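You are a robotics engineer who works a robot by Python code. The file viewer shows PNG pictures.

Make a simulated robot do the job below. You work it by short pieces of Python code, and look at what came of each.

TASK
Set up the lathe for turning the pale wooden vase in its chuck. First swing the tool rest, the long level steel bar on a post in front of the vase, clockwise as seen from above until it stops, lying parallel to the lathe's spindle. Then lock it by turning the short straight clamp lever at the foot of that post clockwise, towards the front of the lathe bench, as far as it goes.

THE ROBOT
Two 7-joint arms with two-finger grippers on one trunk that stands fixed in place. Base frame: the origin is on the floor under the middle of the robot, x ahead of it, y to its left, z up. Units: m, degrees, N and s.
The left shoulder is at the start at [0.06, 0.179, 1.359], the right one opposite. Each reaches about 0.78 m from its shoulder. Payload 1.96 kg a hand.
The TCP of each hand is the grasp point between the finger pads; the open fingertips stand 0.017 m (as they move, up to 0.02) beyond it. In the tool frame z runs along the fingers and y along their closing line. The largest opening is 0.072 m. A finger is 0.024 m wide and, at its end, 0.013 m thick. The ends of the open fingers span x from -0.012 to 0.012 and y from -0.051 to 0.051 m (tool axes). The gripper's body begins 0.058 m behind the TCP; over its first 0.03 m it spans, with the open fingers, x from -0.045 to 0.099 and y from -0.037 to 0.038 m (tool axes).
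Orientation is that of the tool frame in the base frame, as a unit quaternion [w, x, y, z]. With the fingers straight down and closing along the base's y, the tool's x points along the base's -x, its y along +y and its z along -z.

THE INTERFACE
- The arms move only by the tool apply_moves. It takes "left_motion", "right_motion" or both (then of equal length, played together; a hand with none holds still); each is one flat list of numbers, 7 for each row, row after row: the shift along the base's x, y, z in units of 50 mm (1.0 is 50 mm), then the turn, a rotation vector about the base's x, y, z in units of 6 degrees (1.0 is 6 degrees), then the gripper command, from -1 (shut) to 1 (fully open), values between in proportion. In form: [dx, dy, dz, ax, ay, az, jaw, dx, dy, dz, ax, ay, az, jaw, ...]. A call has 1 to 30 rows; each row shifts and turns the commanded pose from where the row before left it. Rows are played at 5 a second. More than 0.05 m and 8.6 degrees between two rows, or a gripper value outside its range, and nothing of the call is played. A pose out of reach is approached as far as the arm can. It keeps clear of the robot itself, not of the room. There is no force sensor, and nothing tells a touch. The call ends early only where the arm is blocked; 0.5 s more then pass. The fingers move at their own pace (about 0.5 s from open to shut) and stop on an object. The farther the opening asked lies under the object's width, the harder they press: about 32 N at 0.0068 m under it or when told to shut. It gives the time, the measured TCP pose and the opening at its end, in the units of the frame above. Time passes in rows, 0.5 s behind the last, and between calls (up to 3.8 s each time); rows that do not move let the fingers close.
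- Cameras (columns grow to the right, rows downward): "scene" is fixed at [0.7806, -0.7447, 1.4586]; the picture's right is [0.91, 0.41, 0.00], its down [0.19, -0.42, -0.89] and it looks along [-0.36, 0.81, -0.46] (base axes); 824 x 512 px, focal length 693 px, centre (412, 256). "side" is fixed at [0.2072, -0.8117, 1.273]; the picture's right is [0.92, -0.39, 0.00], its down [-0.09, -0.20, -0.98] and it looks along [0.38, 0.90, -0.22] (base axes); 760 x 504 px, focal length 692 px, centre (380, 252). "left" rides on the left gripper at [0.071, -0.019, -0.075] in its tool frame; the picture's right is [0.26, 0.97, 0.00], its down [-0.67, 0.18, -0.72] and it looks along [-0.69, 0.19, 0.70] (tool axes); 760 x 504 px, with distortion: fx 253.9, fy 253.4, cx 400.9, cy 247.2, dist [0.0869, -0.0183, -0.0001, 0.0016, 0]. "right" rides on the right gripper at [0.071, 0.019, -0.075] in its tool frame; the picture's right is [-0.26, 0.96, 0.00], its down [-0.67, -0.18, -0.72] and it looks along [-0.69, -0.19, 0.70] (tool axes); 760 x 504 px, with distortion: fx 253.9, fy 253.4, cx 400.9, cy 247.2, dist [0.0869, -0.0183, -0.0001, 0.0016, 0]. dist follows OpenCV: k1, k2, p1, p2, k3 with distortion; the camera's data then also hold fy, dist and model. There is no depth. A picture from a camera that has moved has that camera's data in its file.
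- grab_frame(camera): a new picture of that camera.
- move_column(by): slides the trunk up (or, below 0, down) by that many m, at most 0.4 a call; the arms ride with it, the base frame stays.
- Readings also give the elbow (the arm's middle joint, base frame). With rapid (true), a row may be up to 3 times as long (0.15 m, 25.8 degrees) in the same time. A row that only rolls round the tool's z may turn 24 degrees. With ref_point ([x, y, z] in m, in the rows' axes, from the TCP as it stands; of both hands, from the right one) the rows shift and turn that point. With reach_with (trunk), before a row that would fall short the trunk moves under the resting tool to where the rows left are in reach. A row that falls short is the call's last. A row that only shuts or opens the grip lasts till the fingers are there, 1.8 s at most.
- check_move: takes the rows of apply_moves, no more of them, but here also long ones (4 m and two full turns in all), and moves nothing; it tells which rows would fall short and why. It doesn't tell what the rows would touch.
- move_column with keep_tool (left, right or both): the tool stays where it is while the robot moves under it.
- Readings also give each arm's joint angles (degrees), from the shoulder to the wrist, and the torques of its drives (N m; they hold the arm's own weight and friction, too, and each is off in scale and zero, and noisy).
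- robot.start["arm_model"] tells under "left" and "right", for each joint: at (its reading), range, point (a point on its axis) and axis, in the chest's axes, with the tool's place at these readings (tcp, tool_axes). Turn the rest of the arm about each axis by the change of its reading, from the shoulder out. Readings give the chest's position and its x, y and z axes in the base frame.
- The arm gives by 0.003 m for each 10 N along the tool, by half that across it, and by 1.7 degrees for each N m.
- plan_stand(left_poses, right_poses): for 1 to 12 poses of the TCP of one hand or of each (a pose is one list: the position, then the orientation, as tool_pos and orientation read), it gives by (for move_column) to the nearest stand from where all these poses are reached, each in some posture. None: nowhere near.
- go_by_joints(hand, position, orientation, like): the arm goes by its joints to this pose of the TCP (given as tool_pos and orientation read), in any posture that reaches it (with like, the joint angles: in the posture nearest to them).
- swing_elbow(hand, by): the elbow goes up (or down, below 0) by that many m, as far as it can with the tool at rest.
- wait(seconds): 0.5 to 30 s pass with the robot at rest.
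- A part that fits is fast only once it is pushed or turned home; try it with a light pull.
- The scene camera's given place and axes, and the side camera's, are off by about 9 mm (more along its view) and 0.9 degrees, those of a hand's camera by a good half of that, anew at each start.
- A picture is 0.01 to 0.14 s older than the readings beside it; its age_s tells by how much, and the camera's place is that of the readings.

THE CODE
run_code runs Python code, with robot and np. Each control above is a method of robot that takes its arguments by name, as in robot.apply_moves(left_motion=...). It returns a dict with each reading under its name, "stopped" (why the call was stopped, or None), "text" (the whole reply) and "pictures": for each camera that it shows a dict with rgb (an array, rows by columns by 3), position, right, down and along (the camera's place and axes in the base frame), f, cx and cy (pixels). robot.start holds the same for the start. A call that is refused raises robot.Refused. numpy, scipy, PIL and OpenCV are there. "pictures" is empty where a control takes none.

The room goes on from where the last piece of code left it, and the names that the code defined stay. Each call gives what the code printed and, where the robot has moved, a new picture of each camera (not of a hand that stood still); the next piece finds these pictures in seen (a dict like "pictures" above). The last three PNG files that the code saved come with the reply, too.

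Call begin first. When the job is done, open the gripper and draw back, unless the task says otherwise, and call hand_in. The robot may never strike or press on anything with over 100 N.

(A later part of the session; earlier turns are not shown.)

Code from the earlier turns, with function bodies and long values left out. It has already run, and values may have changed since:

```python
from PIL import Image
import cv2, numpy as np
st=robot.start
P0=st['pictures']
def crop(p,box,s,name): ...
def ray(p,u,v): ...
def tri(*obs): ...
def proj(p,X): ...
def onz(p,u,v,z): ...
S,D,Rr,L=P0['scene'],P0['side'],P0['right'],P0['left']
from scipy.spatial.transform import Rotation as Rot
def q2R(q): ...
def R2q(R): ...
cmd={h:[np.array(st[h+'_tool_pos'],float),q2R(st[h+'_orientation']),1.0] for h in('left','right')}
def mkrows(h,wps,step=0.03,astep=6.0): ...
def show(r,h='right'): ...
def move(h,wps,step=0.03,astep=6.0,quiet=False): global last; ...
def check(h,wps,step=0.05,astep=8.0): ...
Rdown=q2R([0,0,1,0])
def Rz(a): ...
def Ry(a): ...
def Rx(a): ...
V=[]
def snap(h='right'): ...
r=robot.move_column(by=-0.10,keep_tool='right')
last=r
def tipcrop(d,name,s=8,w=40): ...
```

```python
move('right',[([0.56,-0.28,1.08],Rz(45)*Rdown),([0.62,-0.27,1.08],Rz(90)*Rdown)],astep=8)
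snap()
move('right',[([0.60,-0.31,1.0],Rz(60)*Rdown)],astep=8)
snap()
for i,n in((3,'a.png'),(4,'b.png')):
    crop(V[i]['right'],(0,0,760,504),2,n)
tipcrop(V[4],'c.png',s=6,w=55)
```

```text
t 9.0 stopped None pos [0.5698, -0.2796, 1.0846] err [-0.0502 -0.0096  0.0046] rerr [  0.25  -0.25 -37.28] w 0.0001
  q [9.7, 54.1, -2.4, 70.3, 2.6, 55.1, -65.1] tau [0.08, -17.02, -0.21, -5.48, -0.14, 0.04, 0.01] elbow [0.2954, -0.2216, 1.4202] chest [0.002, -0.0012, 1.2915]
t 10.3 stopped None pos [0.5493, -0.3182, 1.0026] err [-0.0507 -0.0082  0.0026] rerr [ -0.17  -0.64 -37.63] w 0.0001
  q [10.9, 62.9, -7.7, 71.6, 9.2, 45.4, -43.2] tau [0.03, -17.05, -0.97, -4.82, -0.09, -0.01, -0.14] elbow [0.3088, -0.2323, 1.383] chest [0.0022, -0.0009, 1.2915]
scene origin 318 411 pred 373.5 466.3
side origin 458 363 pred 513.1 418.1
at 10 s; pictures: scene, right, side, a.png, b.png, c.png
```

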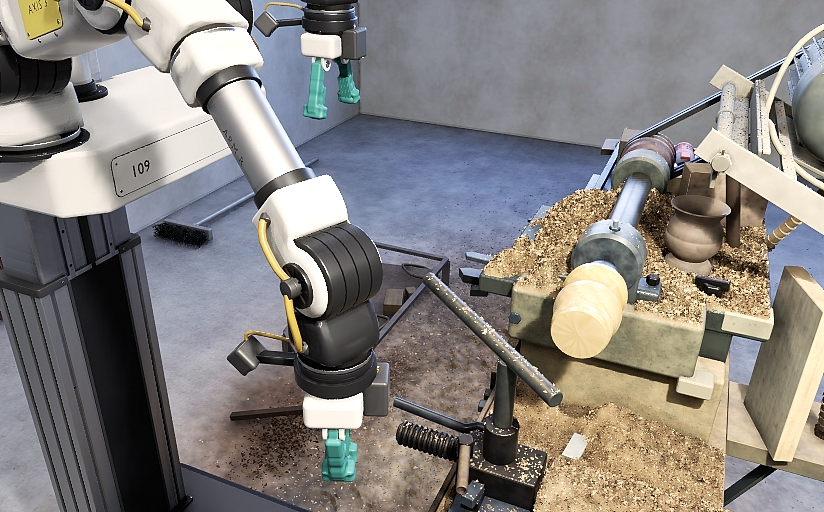

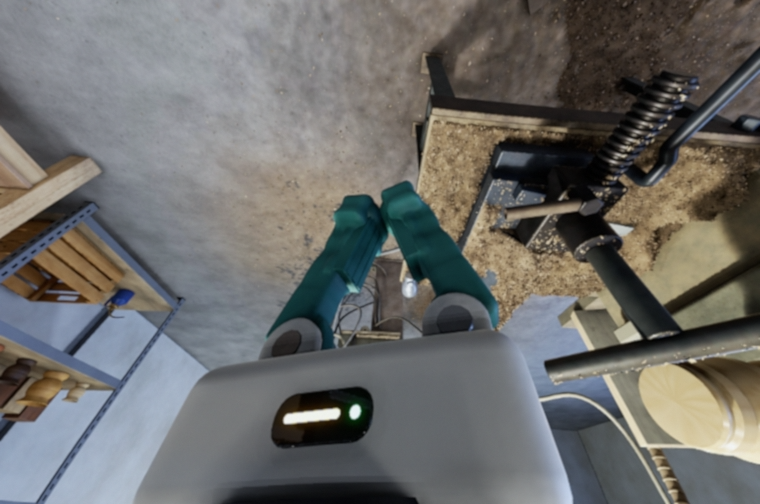

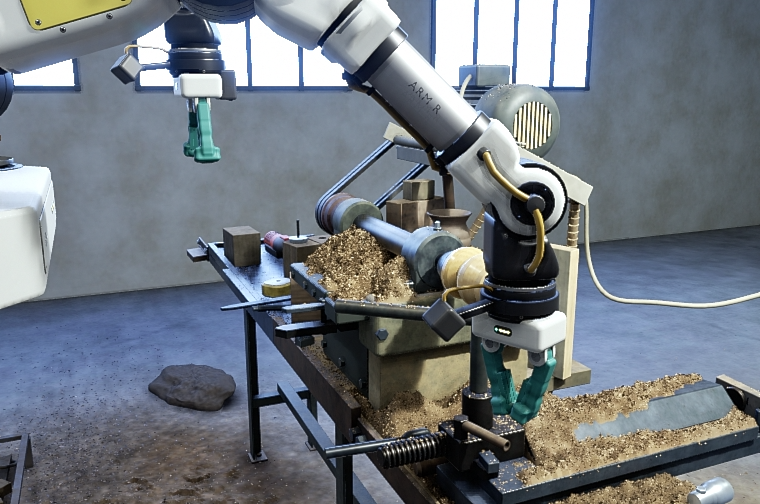

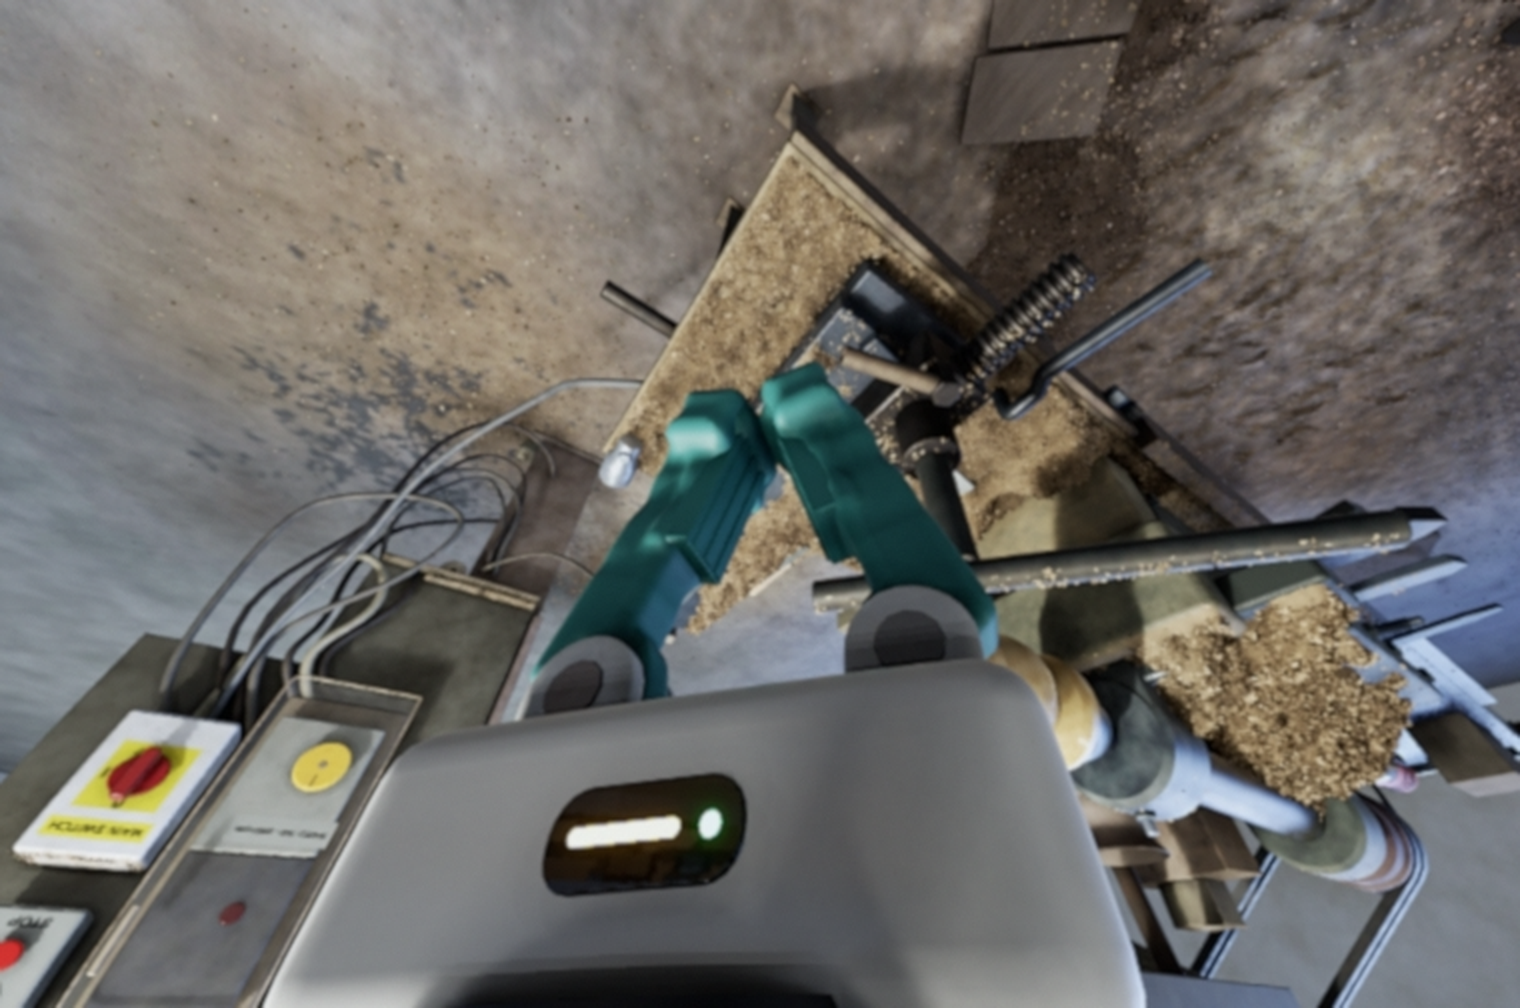

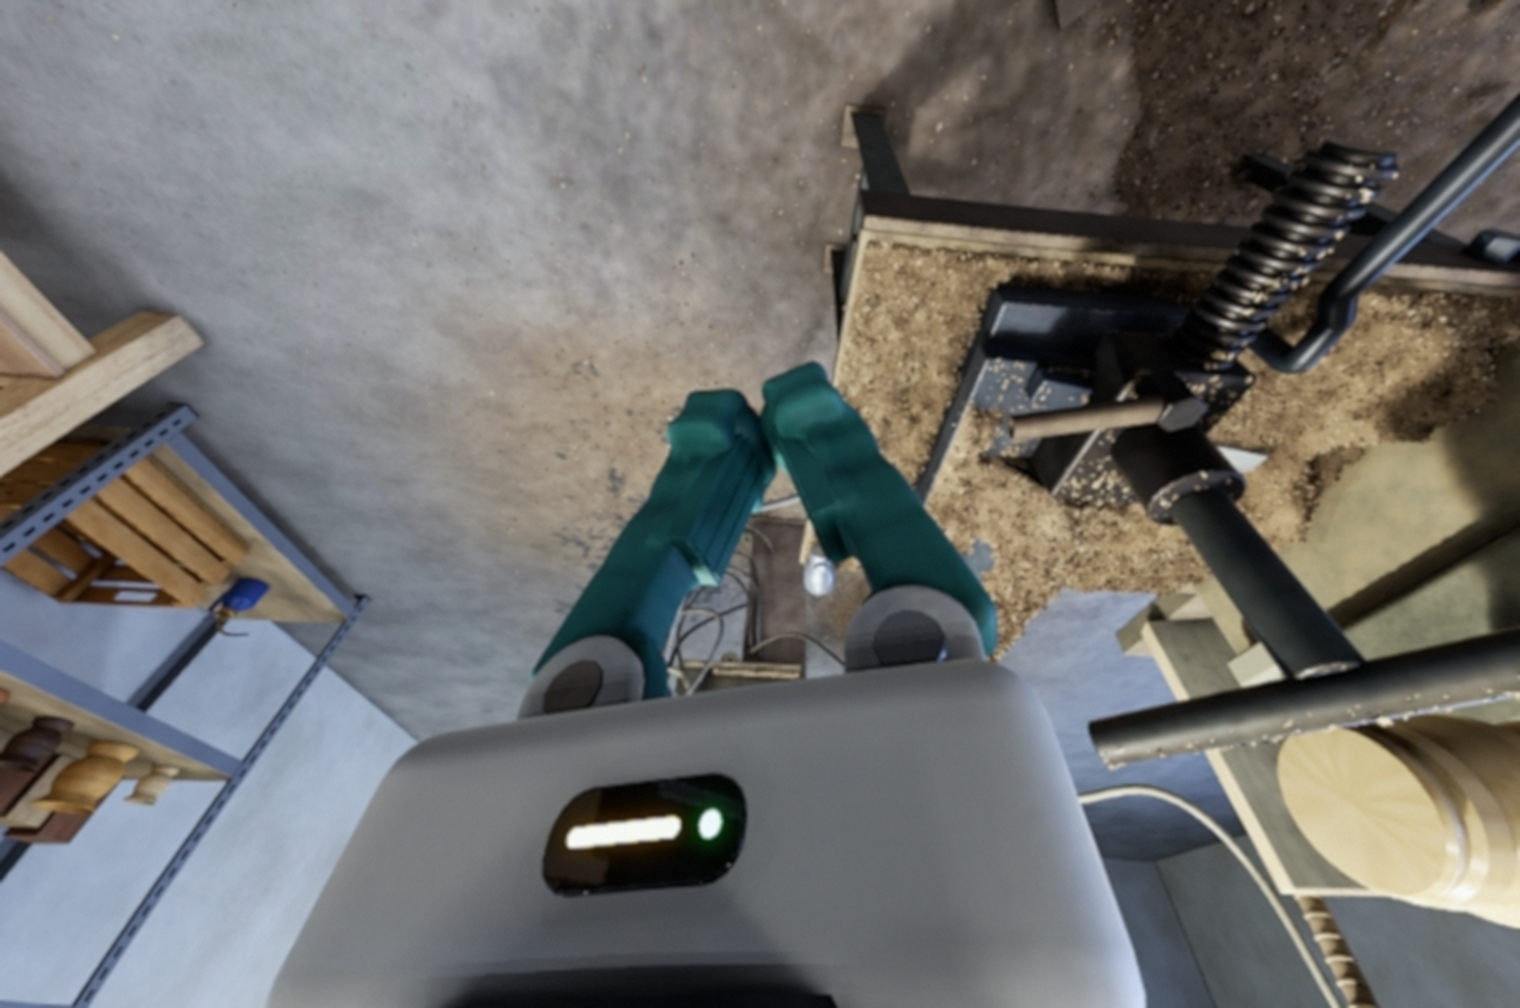

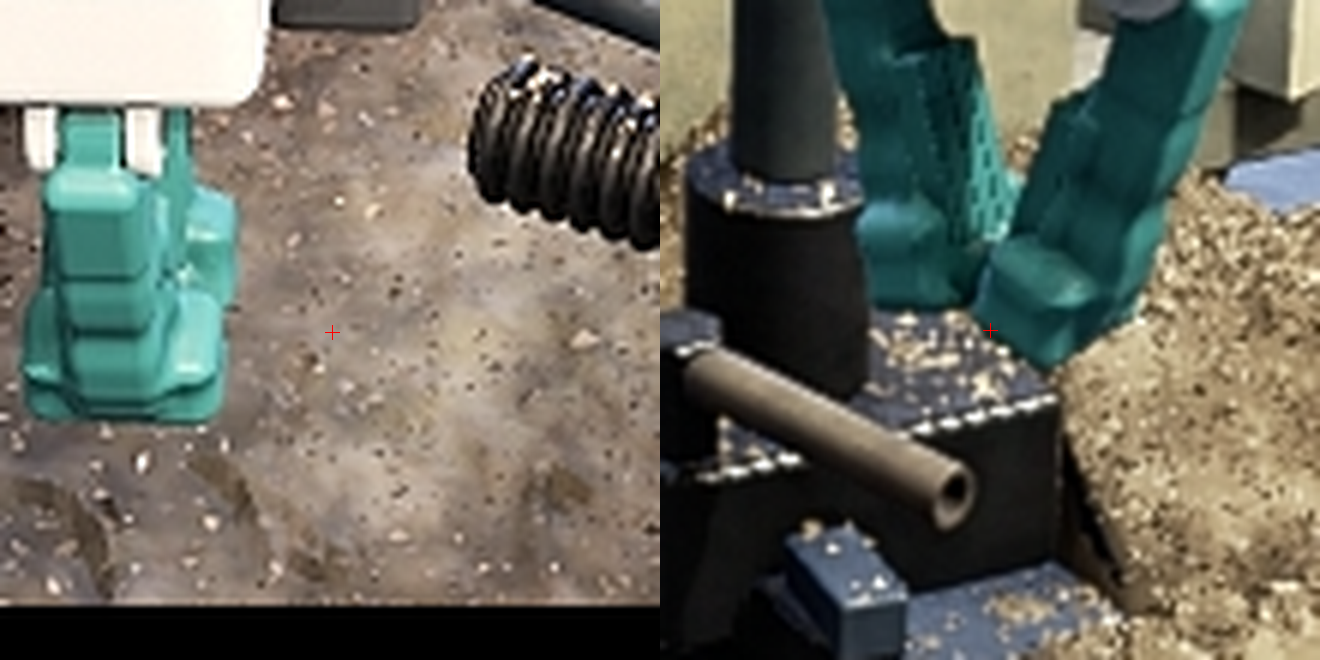

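```python
print(last['text'][:300])
def sync(h):
    cmd[h][0]=np.array(last[h+'_tool_pos'],float);cmd[h][1]=q2R(last[h+'_orientation'])
sync('right')
def move(h,wps,step=0.03,astep=6.0,quiet=False):
    global last
    rows,end=mkrows(h,wps,step,astep)
    for i in range(0,len(rows),30):
        r=robot.apply_moves(**{h+'_motion':[float(x) for row in rows[i:i+30] for x in row]})
        last=r
        head=r['text'].split('time:')[0].strip()
        if head: print('MSG',head)
        if r['stopped']:
            print('STOPPED',r['text']); cmd[h][2]=end[2]; sync(h); raise RuntimeError('stopped')
    cmd[h]=end
    if not quiet: show(r,h)
    if np.linalg.norm(np.array(r[h+'_tool_pos'])-end[0])>0.015 or (q2R(r[h+'_orientation'])*end[1].inv()).magnitude()>0.1:
        print(r['text']); sync(h); raise RuntimeError('short')
    return r
def grid(p,box,s,g=10):
    im=np.array(Image.fromarray(p['rgb']).crop(box).resize(((box[2]-box[0])*s,(box[3]-box[1])*s),Image.BICUBIC))
    im=(255*(im/255.)**0.7).astype(np.uint8)
    for x in range(-(-box[0]//g)*g,box[2],g):
        X=int((x-box[0]+.5)*s); cv2.line(im,(X,0),(X,8),(255,255,0),1)
        if x%(2*g)==0: cv2.putText(im,str(x),(X-12,22),0,0.4,(255,255,0),1)
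    for y in range(-(-box[1]//g)*g,box[3],g):
        Y=int((y-box[1]+.5)*s); cv2.line(im,(0,Y),(8,Y),(255,255,0),1)
        if y%(2*g)==0: cv2.putText(im,str(y),(10,Y+4),0,0.4,(255,255,0),1)
    return im
Image.fromarray(grid(V[0]['right'],(440,20,720,280),5)).save('a.png')
Image.fromarray(grid(V[2]['right'],(440,100,720,380),5)).save('b.png')
Image.fromarray(grid(V[4]['right'],(480,160,760,450),5)).save('c.png')
```

```text
time: 10.3
left_tool_pos: [0.3344, 0.0672, 1.2134]
left_orientation: [-0.001, 0.001, 1.0, 0.001]
left_grip_width: 0.0722
left_joint angles: [-21.3, -2.6, 0.9, 129.5, 0.0, 53.2, 22.2]
left_joint torques: [-0.13, -5.65, -0.03, -6.29, 0.07, -0.13, -0.06]
left_elbow: [0.0791, 0.1728, 1.5617]
right_tool_
at 10 s; pictures: a.png, b.png, c.png
```

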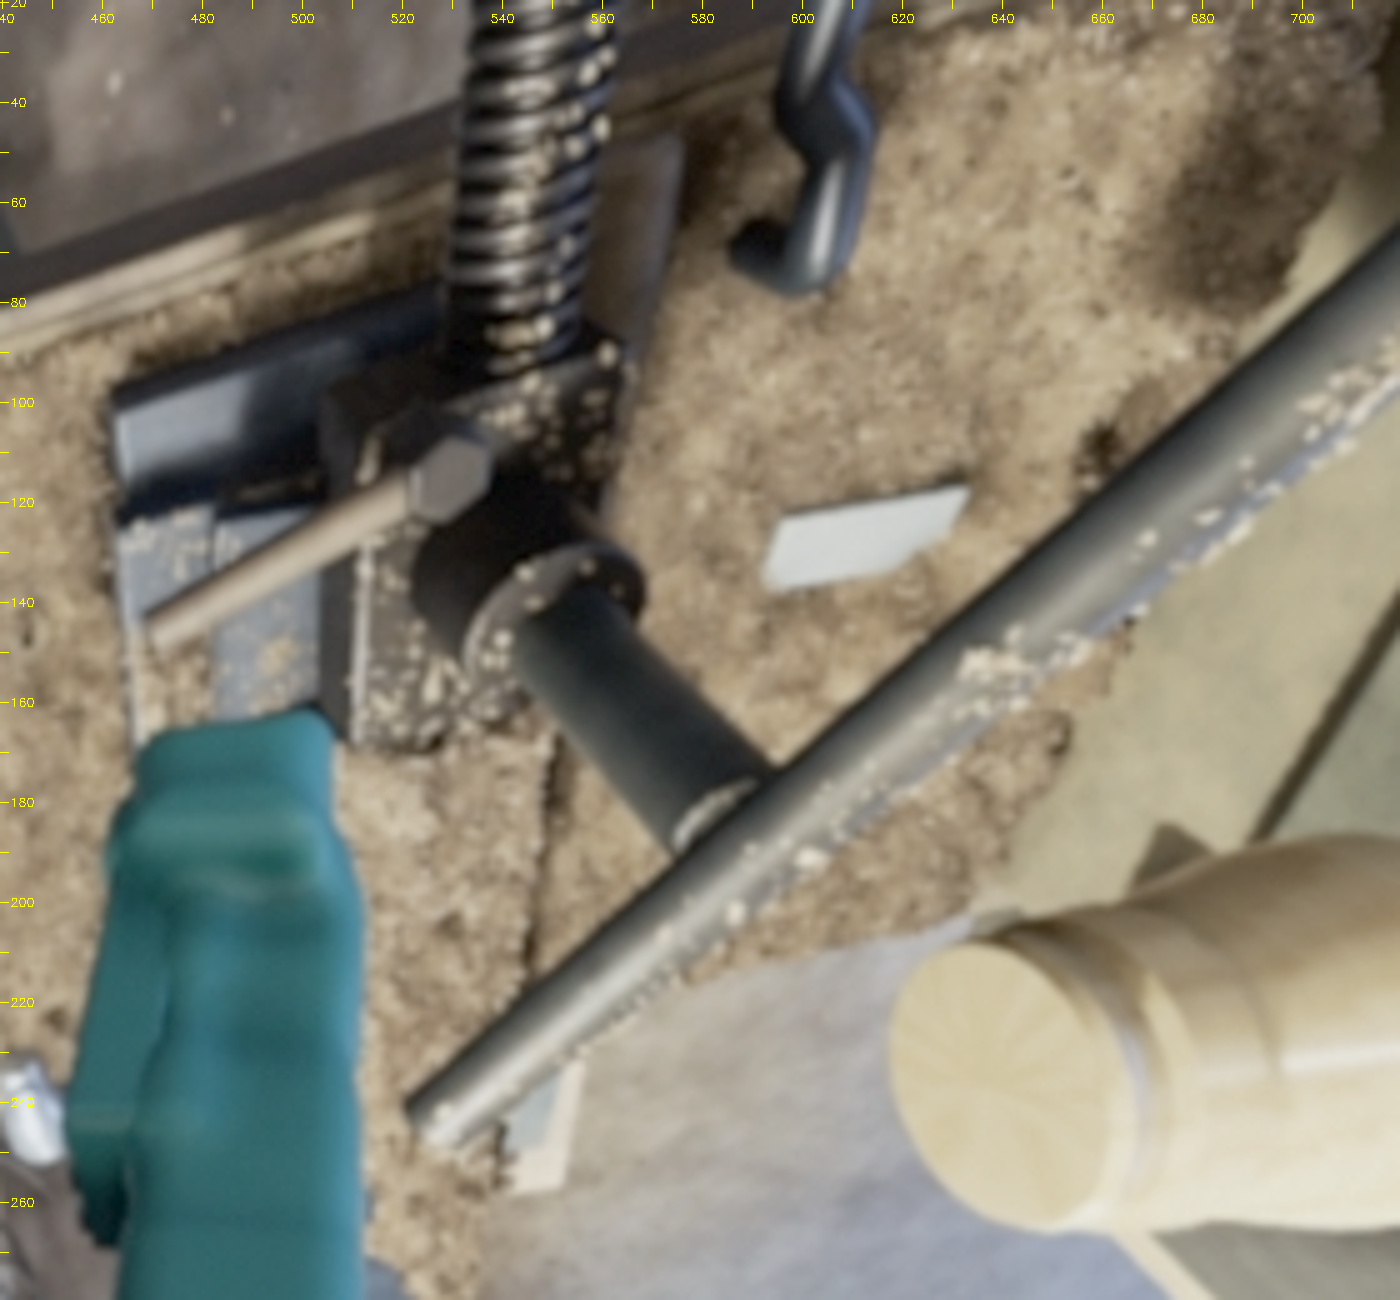

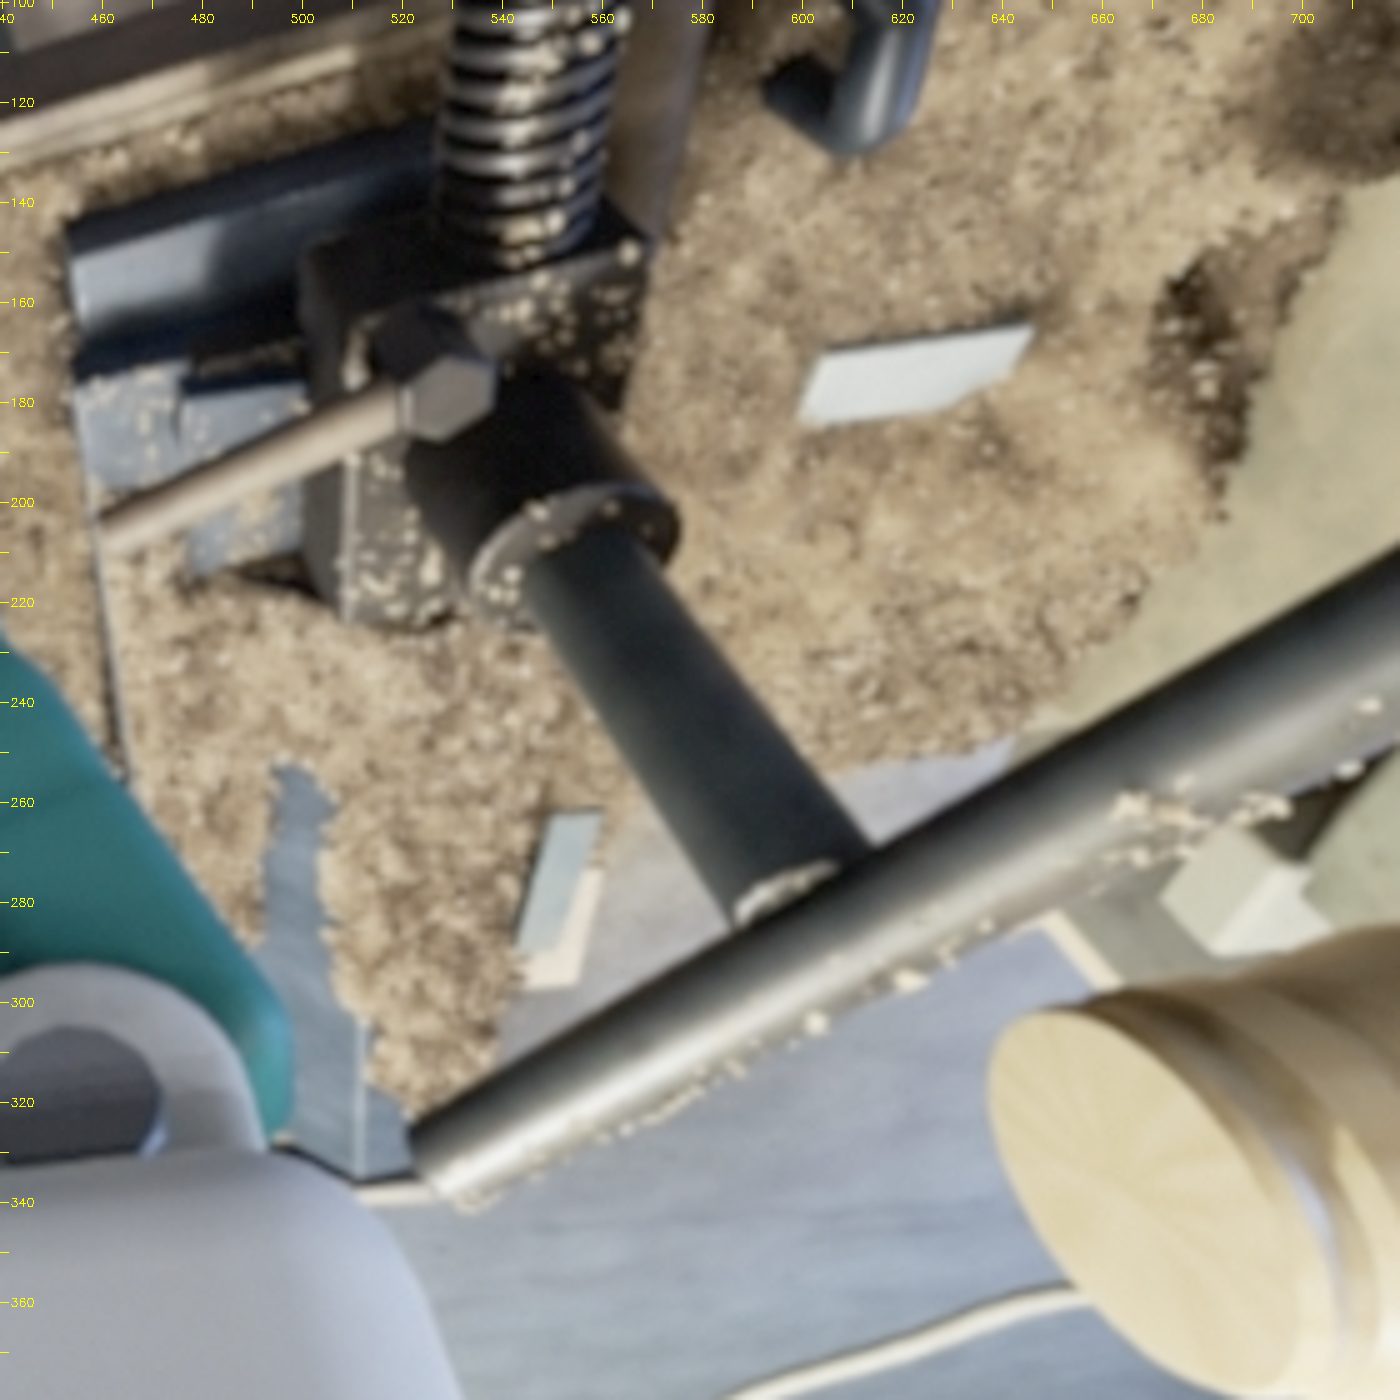

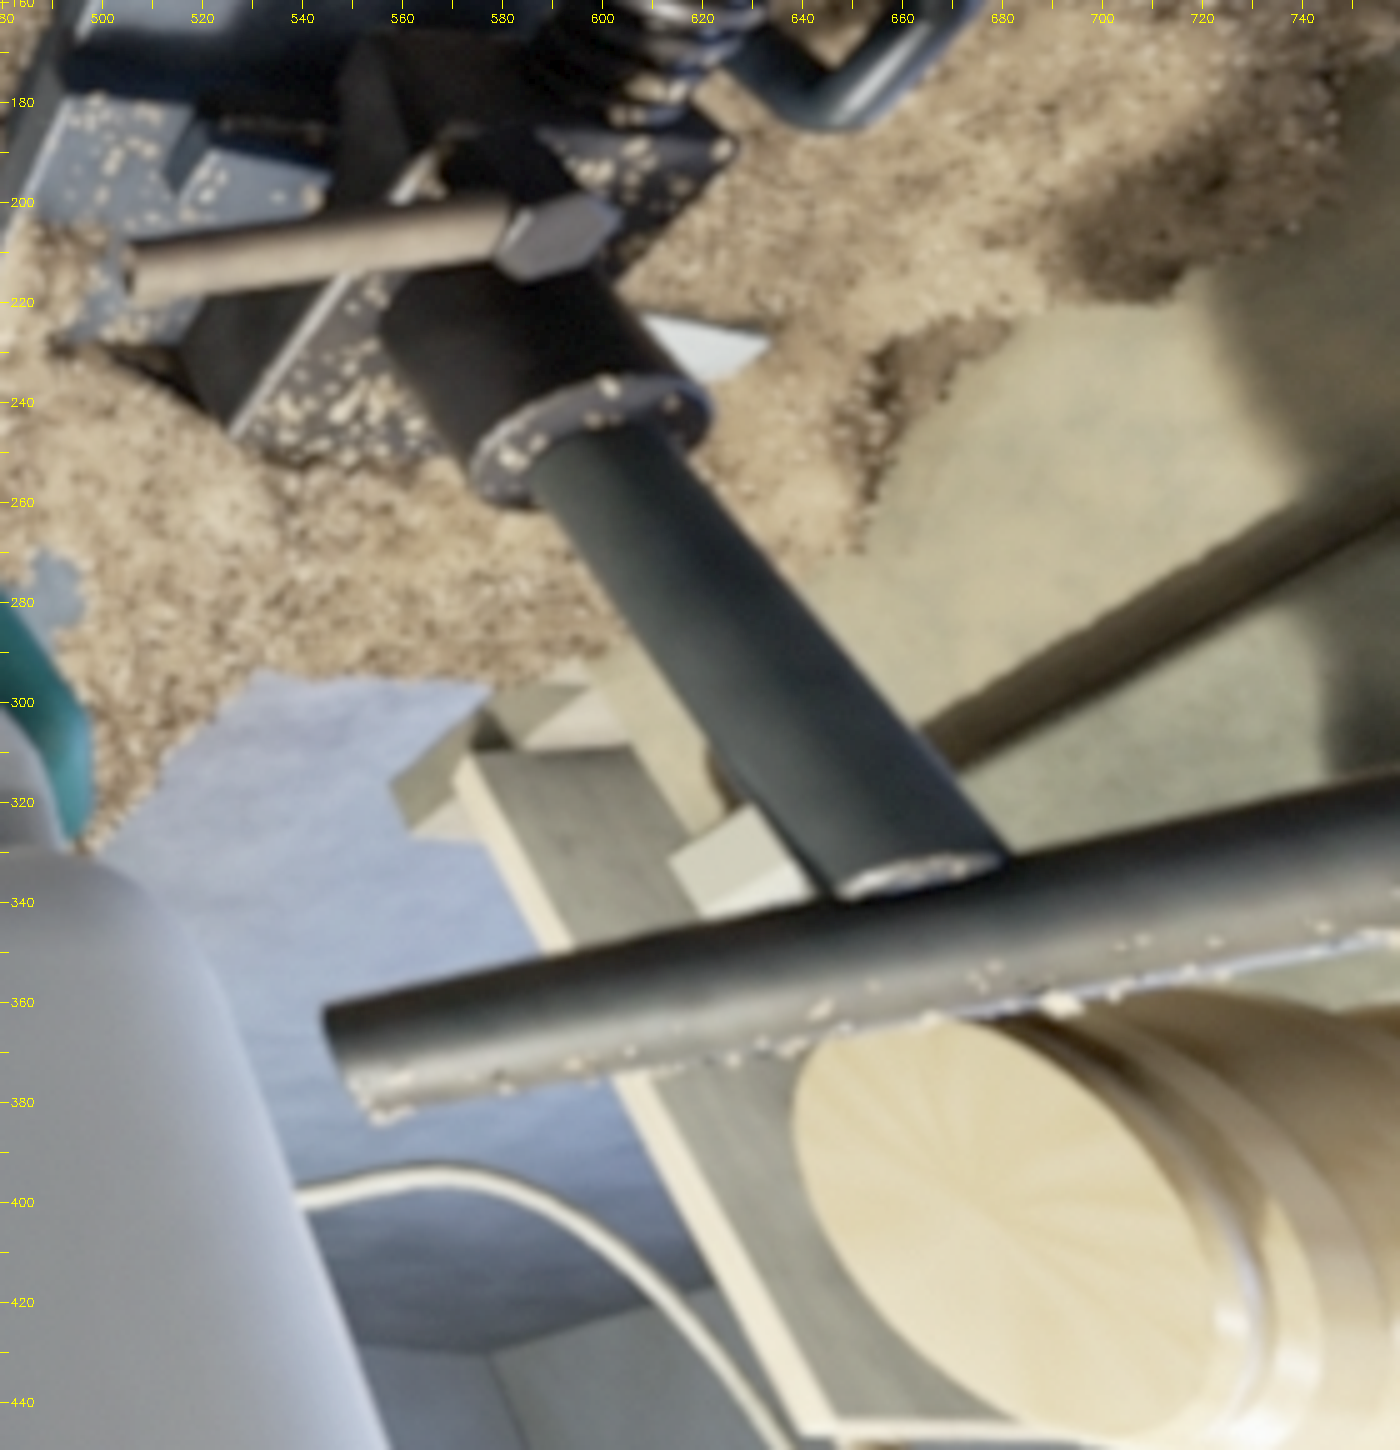

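```python
from scipy.optimize import least_squares
obs=[]
def add(cam,p,**k):
    for n,uv in k.items(): obs.append((cam,p,n,np.array(uv,float)))
add('scene',S,far=(428.8,277.8),near=(555,398.3),hub=(465.3,438.3),tip=(461.3,489.5),collar=(501.3,424.5),vase=(579,336.5),bent=(394.5,401.5),bolt=(615.3,220.5),c1=(574.5,432.5),c2=(561.8,454),c3=(576.5,458.3))
add('side',D,far=(335.8,305.8),near=(549.5,324.5),hub=(460.3,417),tip=(506.5,444.5),collar=(477.5,393.3),vase=(504,290.3),bent=(325.5,452.5),bolt=(437,221))
add('right',Rr,near=(542,230.8),hub=(544.5,138.3),vase=(622,224.5),c1=(622,135.5),c2=(593.5,140),c3=(590.5,150.5))
add('right',V[0]['right'],hub=(529.5,115.1),tip=(469.5,145.9),near=(523.9,244.5),vase=(640.1,236.5),c1=(633.5,116.9),c2=(595.5,122.7),c3=(592.7,137.5),collar=(550.1,144.5))
add('right',V[2]['right'],hub=(528.9,178.1),tip=(459.1,206.9),near=(525.1,332.5),vase=(667.5,337.5),c1=(646.3,164.3),c2=(603.5,170.3),c3=(599.1,183.5),collar=(554.5,210.5))
add('right',V[4]['right'],hub=(590.7,207.1),tip=(504.9,213.9),near=(548.9,371.5),vase=(679.5,405.1),c1=(633.5,227.5),collar=(597.9,247.9))
add('right',V[3]['right'],hub=(472.5,196.5),tip=(422.5,177.5),near=(407.5,297.5),far=(703.5,263),collar=(465,227),bent=(603,133.5),bolt=(575.5,415.5))
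add('left',L,far=(351.3,182.3),near=(245.7,253),tip=(245.7,179.7),bent=(349,112.3),bolt=(393.7,303))
def tipof(d): return d['pos']+d['R'].apply([0,0,0.019])
known=[('scene',S,tipof(V[1]),(336.2,305.6)),('scene',S,tipof(V[2]),(336,371.5)),('scene',S,tipof(V[4]),(339.5,468)),
       ('side',D,tipof(V[1]),(464.9,261.6)),('side',D,tipof(V[2]),(429.9,355)),('side',D,tipof(V[4]),(515.5,416.5))]
cams=['scene','side','right','left']
def corr(p,c):
    M=np.array([p['right'],p['down'],p['along']]).T
    M2=M@Rot.from_rotvec(c[3:]).as_matrix()
    q=dict(p);q['position']=np.array(p['position'])+M@c[:3];q['right'],q['down'],q['along']=M2.T;return q
def fit():
    names=sorted({o[2] for o in obs})
    X0=np.array([tri(*[(o[1],*o[3]) for o in obs if o[2]==n])[0] for n in names])
    def res(x):
        C=dict(zip(cams,x[:24].reshape(4,6)));X=dict(zip(names,x[24:].reshape(-1,3)));r=[]
        for c,p,n,uv in obs: r+=list((proj(corr(p,C[c]),X[n])-uv)/1.0)
        for c,p,T,uv in known: r+=list((proj(corr(p,C[c]),T)-uv)/2.0)
        for c in cams:
            s=1 if c in('scene','side') else .55
            r+=list(C[c][:3]/(0.009*s))+list(C[c][3:]/(0.016*s))
        return np.array(r)
    s=least_squares(res,np.r_[np.zeros(24),X0.ravel()],loss='soft_l1',f_scale=1.5,x_scale=0.01)
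    C=dict(zip(cams,s.x[:24].reshape(4,6)));X=dict(zip(names,s.x[24:].reshape(-1,3)))
    r=res(s.x);print('rms',np.sqrt(np.mean(r[:2*len(obs)]**2)),'known',(r[2*len(obs):2*len(obs)+2*len(known)]*2).round(1))
    for i,o in enumerate(obs):
        if np.linalg.norm(r[2*i:2*i+2])>2.5: print('  out',o[0],o[2],r[2*i:2*i+2].round(1))
    for c in cams: print(c,(C[c][:3]*1000).round(1),np.degrees(C[c][3:]).round(2))
    for n in names: print(n,X[n].round(4))
    return C,X
C,X=fit()
d=X['far']-X['near'];print('bar',np.degrees(np.arctan2(d[1],d[0])),np.linalg.norm(d))
d=X['tip']-X['hub'];print('lever',np.degrees(np.arctan2(d[1],d[0])),np.linalg.norm(d[:2]))
d=X['bolt']-X['vase'];print('spindle',np.degrees(np.arctan2(d[1],d[0])))
```

```text
rms 0.814598828500814 known [-1.3  0.7 -0.   0.6  4.1 -0.2 -0.4  0.9  0.4 -0.8  0.1 -2.3]
  out scene vase [-0.3 -2.6]
scene [ 8.7  3.5 14.5] [-0.01  1.43 -0.55]
side [-1.4 -9.7 -5.9] [-1.05 -0.17  0.24]
right [10.1  1.9 -4.9] [ 0.14 -0.52  0.59]
left [-1.9 -2.4 -2.2] [ 0.06 -0.2   0.36]
bent [ 0.4626 -0.0078  0.7998]
bolt [0.7095 0.1491 1.069 ]
c1 [0.7095 0.073  0.7652]
c2 [0.7018 0.0202 0.766 ]
c3 [0.7228 0.0184 0.7689]
collar [ 0.6413 -0.0996  0.8936]
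far [0.4914 0.0258 0.9949]
hub [ 0.6051 -0.1211  0.8764]
near [ 0.7057 -0.1568  0.9957]
tip [ 0.6256 -0.1933  0.871 ]
vase [ 0.7076 -0.0505  1.0112]
bar 139.56496114195068 0.28152935436668364
lever -74.20778603907361 0.07505228560868583
spindle 89.4584495337352
at 10 s; pictures: none, as the robot has not moved
```

```python
Sc,Dc=corr(S,C['scene']),corr(D,C['side'])
print('headstock corner top',tri((Sc,513,289),(Dc,376,303)))
print('green block corner',tri((Sc,480,276),(Dc,336,312)))
print('black handle tip',tri((Sc,461,270),(Dc,277,329)))
print('screw end',tri((Sc,399,433),(Dc,382,458),(corr(V[3]['right'],C['right']),538.5,133.5)))
p=V[4]['right'];pc=corr(p,C['right'])
for t in ([0.012,0,0.0],[0.012,0,0.019],[0,0,0],[0.012,0.013,0.019],[0.012,-0.013,0.019]):
    T=V[4]['pos']+V[4]['R'].apply(t);print(t,proj(p,T).round(1),proj(pc,T).round(1))
Image.fromarray(grid(p,(300,150,460,300),7)).save('a.png')
post=X['collar'][:2].copy()
def barpose(a,r=0.11,gap=0.0,tilt=35,z=0.996):
    u=np.array([np.cos(np.radians(a)),np.sin(np.radians(a))]);n=np.array([u[1],-u[0]])
    xy=post+r*u-(0.029+gap)*n
    return ([xy[0],xy[1],z],Rz(a-90)*Ry(-tilt)*Rdown)
ps=[barpose(a,gap=g) for a,g in((139.6,0.03),(139.6,0),(115,0),(90,0),(86,0))]
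for P_,R_ in ps: print(np.round(P_,3),R_.apply([0,0,1]).round(2))
print(robot.plan_stand(right_poses=[[float(x) for x in P_]+R2q(R_) for P_,R_ in ps])['text'])
check('right',[([0.50,-0.2,1.07],Rz(35)*Ry(-20)*Rdown),(np.array(ps[0][0])+[0,0,0.04],ps[0][1])]+ps)
```

```text
headstock corner top (array([0.589 , 0.1131, 0.9571]), [0.0026, 0.0026])
green block corner (array([0.532 , 0.1405, 0.946 ]), [0.0016, 0.0016])
black handle tip (array([0.4666, 0.2482, 0.8899]), [0.0006, 0.0006])
screw end (array([ 0.5088, -0.0963,  0.829 ]), [0.0014, 0.0008, 0.002])
[0.012, 0, 0.0] [391.7 222.1] [368.7 219.4]
[0.012, 0, 0.019] [392.8 193.5] [372.4 192.5]
[0, 0, 0] [400.  243.7] [378.8 240.3]
[0.012, 0.013, 0.019] [422.6 186.5] [400.2 185.5]
[0.012, -0.013, 0.019] [364.4 200. ] [345.7 199. ]
[ 0.519 -0.073  0.996] [ 0.37  0.44 -0.82]
[ 0.539 -0.05   0.996] [ 0.37  0.44 -0.82]
[ 0.569 -0.012  0.996] [ 0.52  0.24 -0.82]
[0.612 0.01  0.996] [ 0.57  0.   -0.82]
[0.62  0.012 0.996] [ 0.57 -0.04 -0.82]
by: -0.1
every row is in reach
at 10 s; pictures: scene, side, a.png
```

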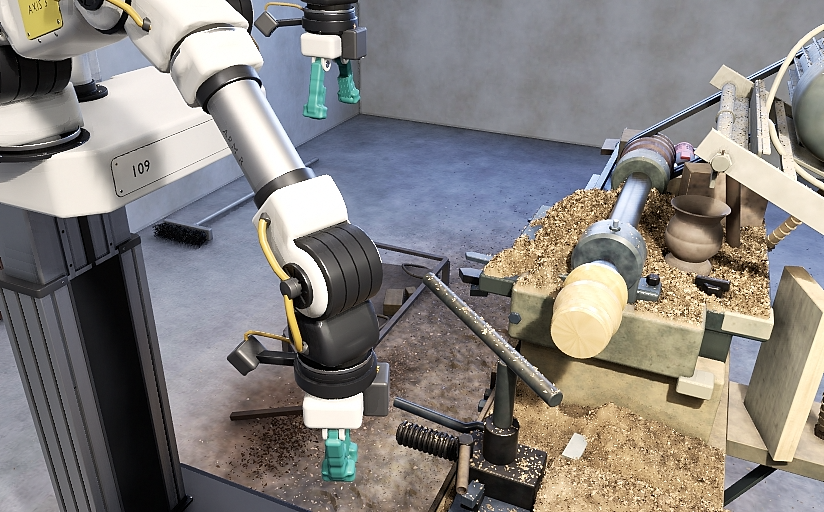

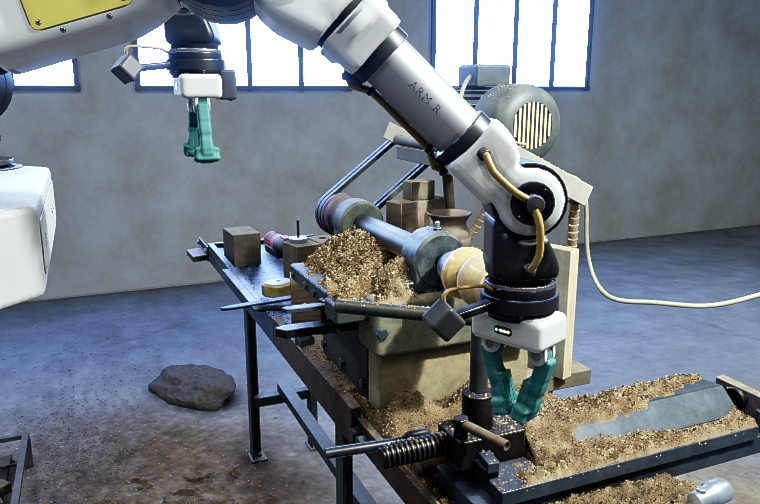

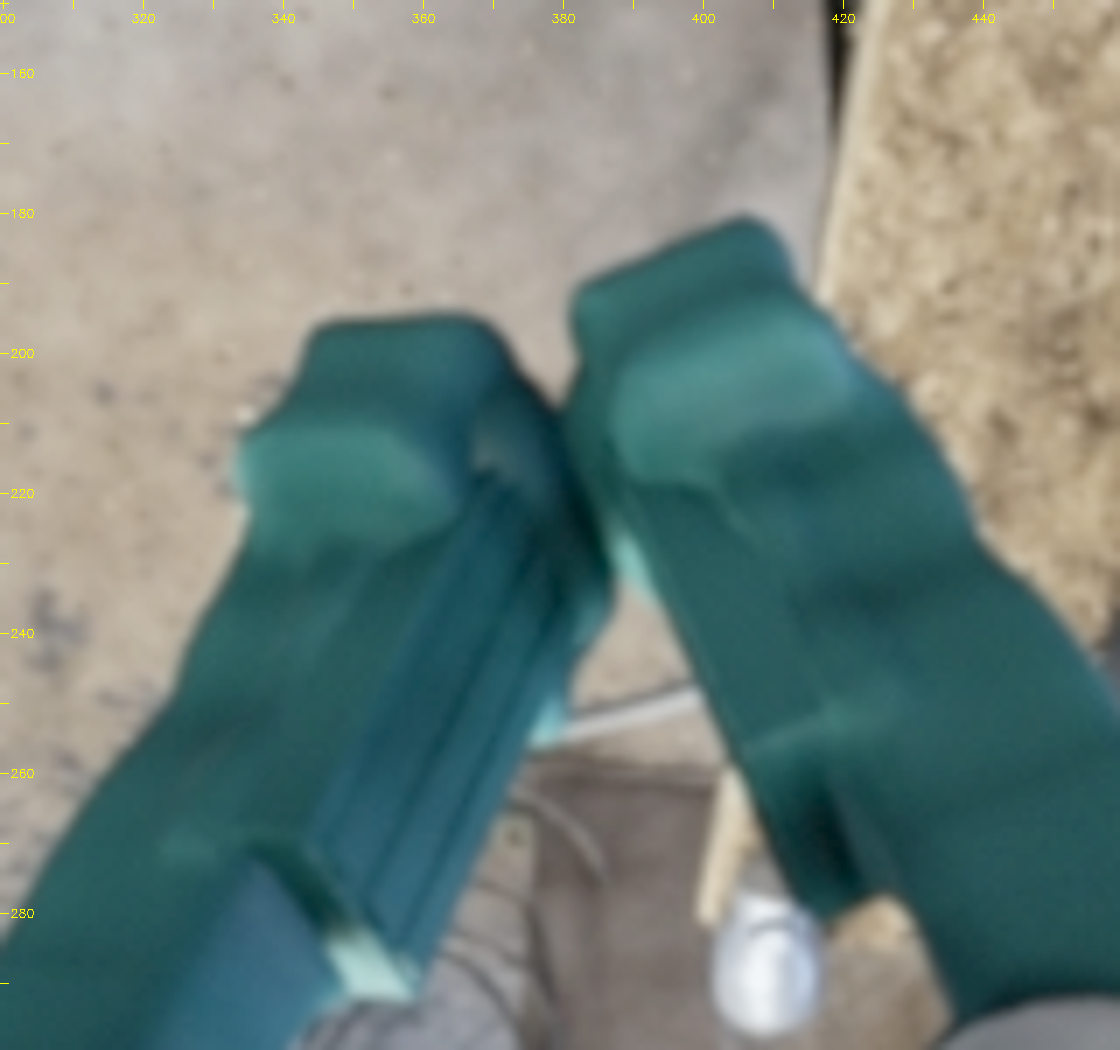

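```python
known.append(('right',V[4]['right'],V[4]['pos']+V[4]['R'].apply([0.012,0,0.019]),(376,191)))
C,X=fit();post=X['collar'][:2].copy()
P_,R_=barpose(139.6,gap=0.03)
move('right',[([0.50,-0.2,1.06],Rz(35)*Ry(-20)*Rdown),(np.array(P_)+[0,0,0.04],R_),(P_,R_)])
d=snap()
def overlay(p,cam,pts,name=None,box=None,s=3):
    pc=corr(p,C[cam]);box=box or (0,0,p['rgb'].shape[1],p['rgb'].shape[0]);im=grid(p,box,s,g=20)
    for T in pts:
        u,v=proj(pc,T);cv2.drawMarker(im,(int((u-box[0]+.5)*s),int((v-box[1]+.5)*s)),(255,0,0),cv2.MARKER_CROSS,12,1)
    if name: Image.fromarray(im).save(name)
    return im
pts=[X[k] for k in('far','near','hub','tip','collar','vase')]+[d['pos'],tipof(d)]
overlay(d['right'],'right',pts,'a.png',s=2)
overlay(d['scene'],'scene',pts,'b.png',(330,220,630,512),4)
overlay(d['side'],'side',pts,'c.png',(280,220,580,504),4);
```

```text
rms 0.825792220808858 known [-1.1  0.8  0.1  0.7  4.2 -0.3 -0.5  1.1  0.3 -0.6 -0.2 -2.3 -1.2  0.3]
  out scene vase [-0.3 -2.8]
scene [ 8.7  3.9 13.4] [ 0.04  1.43 -0.57]
side [-2.3 -8.5 -6.7] [-0.93 -0.09  0.21]
right [ 8.9  2.5 -5.5] [ 0.11 -0.44  0.59]
left [-2.2 -1.9 -2.5] [ 0.03 -0.24  0.38]
bent [ 0.4629 -0.0082  0.8007]
bolt [0.7097 0.1482 1.0702]
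c1 [0.7096 0.0729 0.7659]
c2 [0.702  0.02   0.7666]
c3 [0.7229 0.0182 0.7696]
collar [ 0.6415 -0.1001  0.8944]
far [0.4917 0.0253 0.9958]
hub [ 0.6054 -0.1216  0.8772]
near [ 0.706  -0.1575  0.9966]
tip [ 0.6258 -0.1939  0.8718]
vase [ 0.7078 -0.051   1.0121]
t 13.2 stopped None pos [0.5214, -0.0752, 0.9973] err [ 0.0019 -0.0014  0.0013] rerr [-0.14  0.18  0.11] w 0.0001
  q [27.2, 61.2, 34.8, 104.2, 13.8, 2.2, -76.9] tau [0.45, -12.52, 5.29, -2.37, -0.04, -0.07, -0.13] elbow [0.2907, -0.2758, 1.3966] chest [0.0023, -0.0007, 1.2915]
at 13 s; pictures: scene, right, side, a.png, b.png, c.png
```

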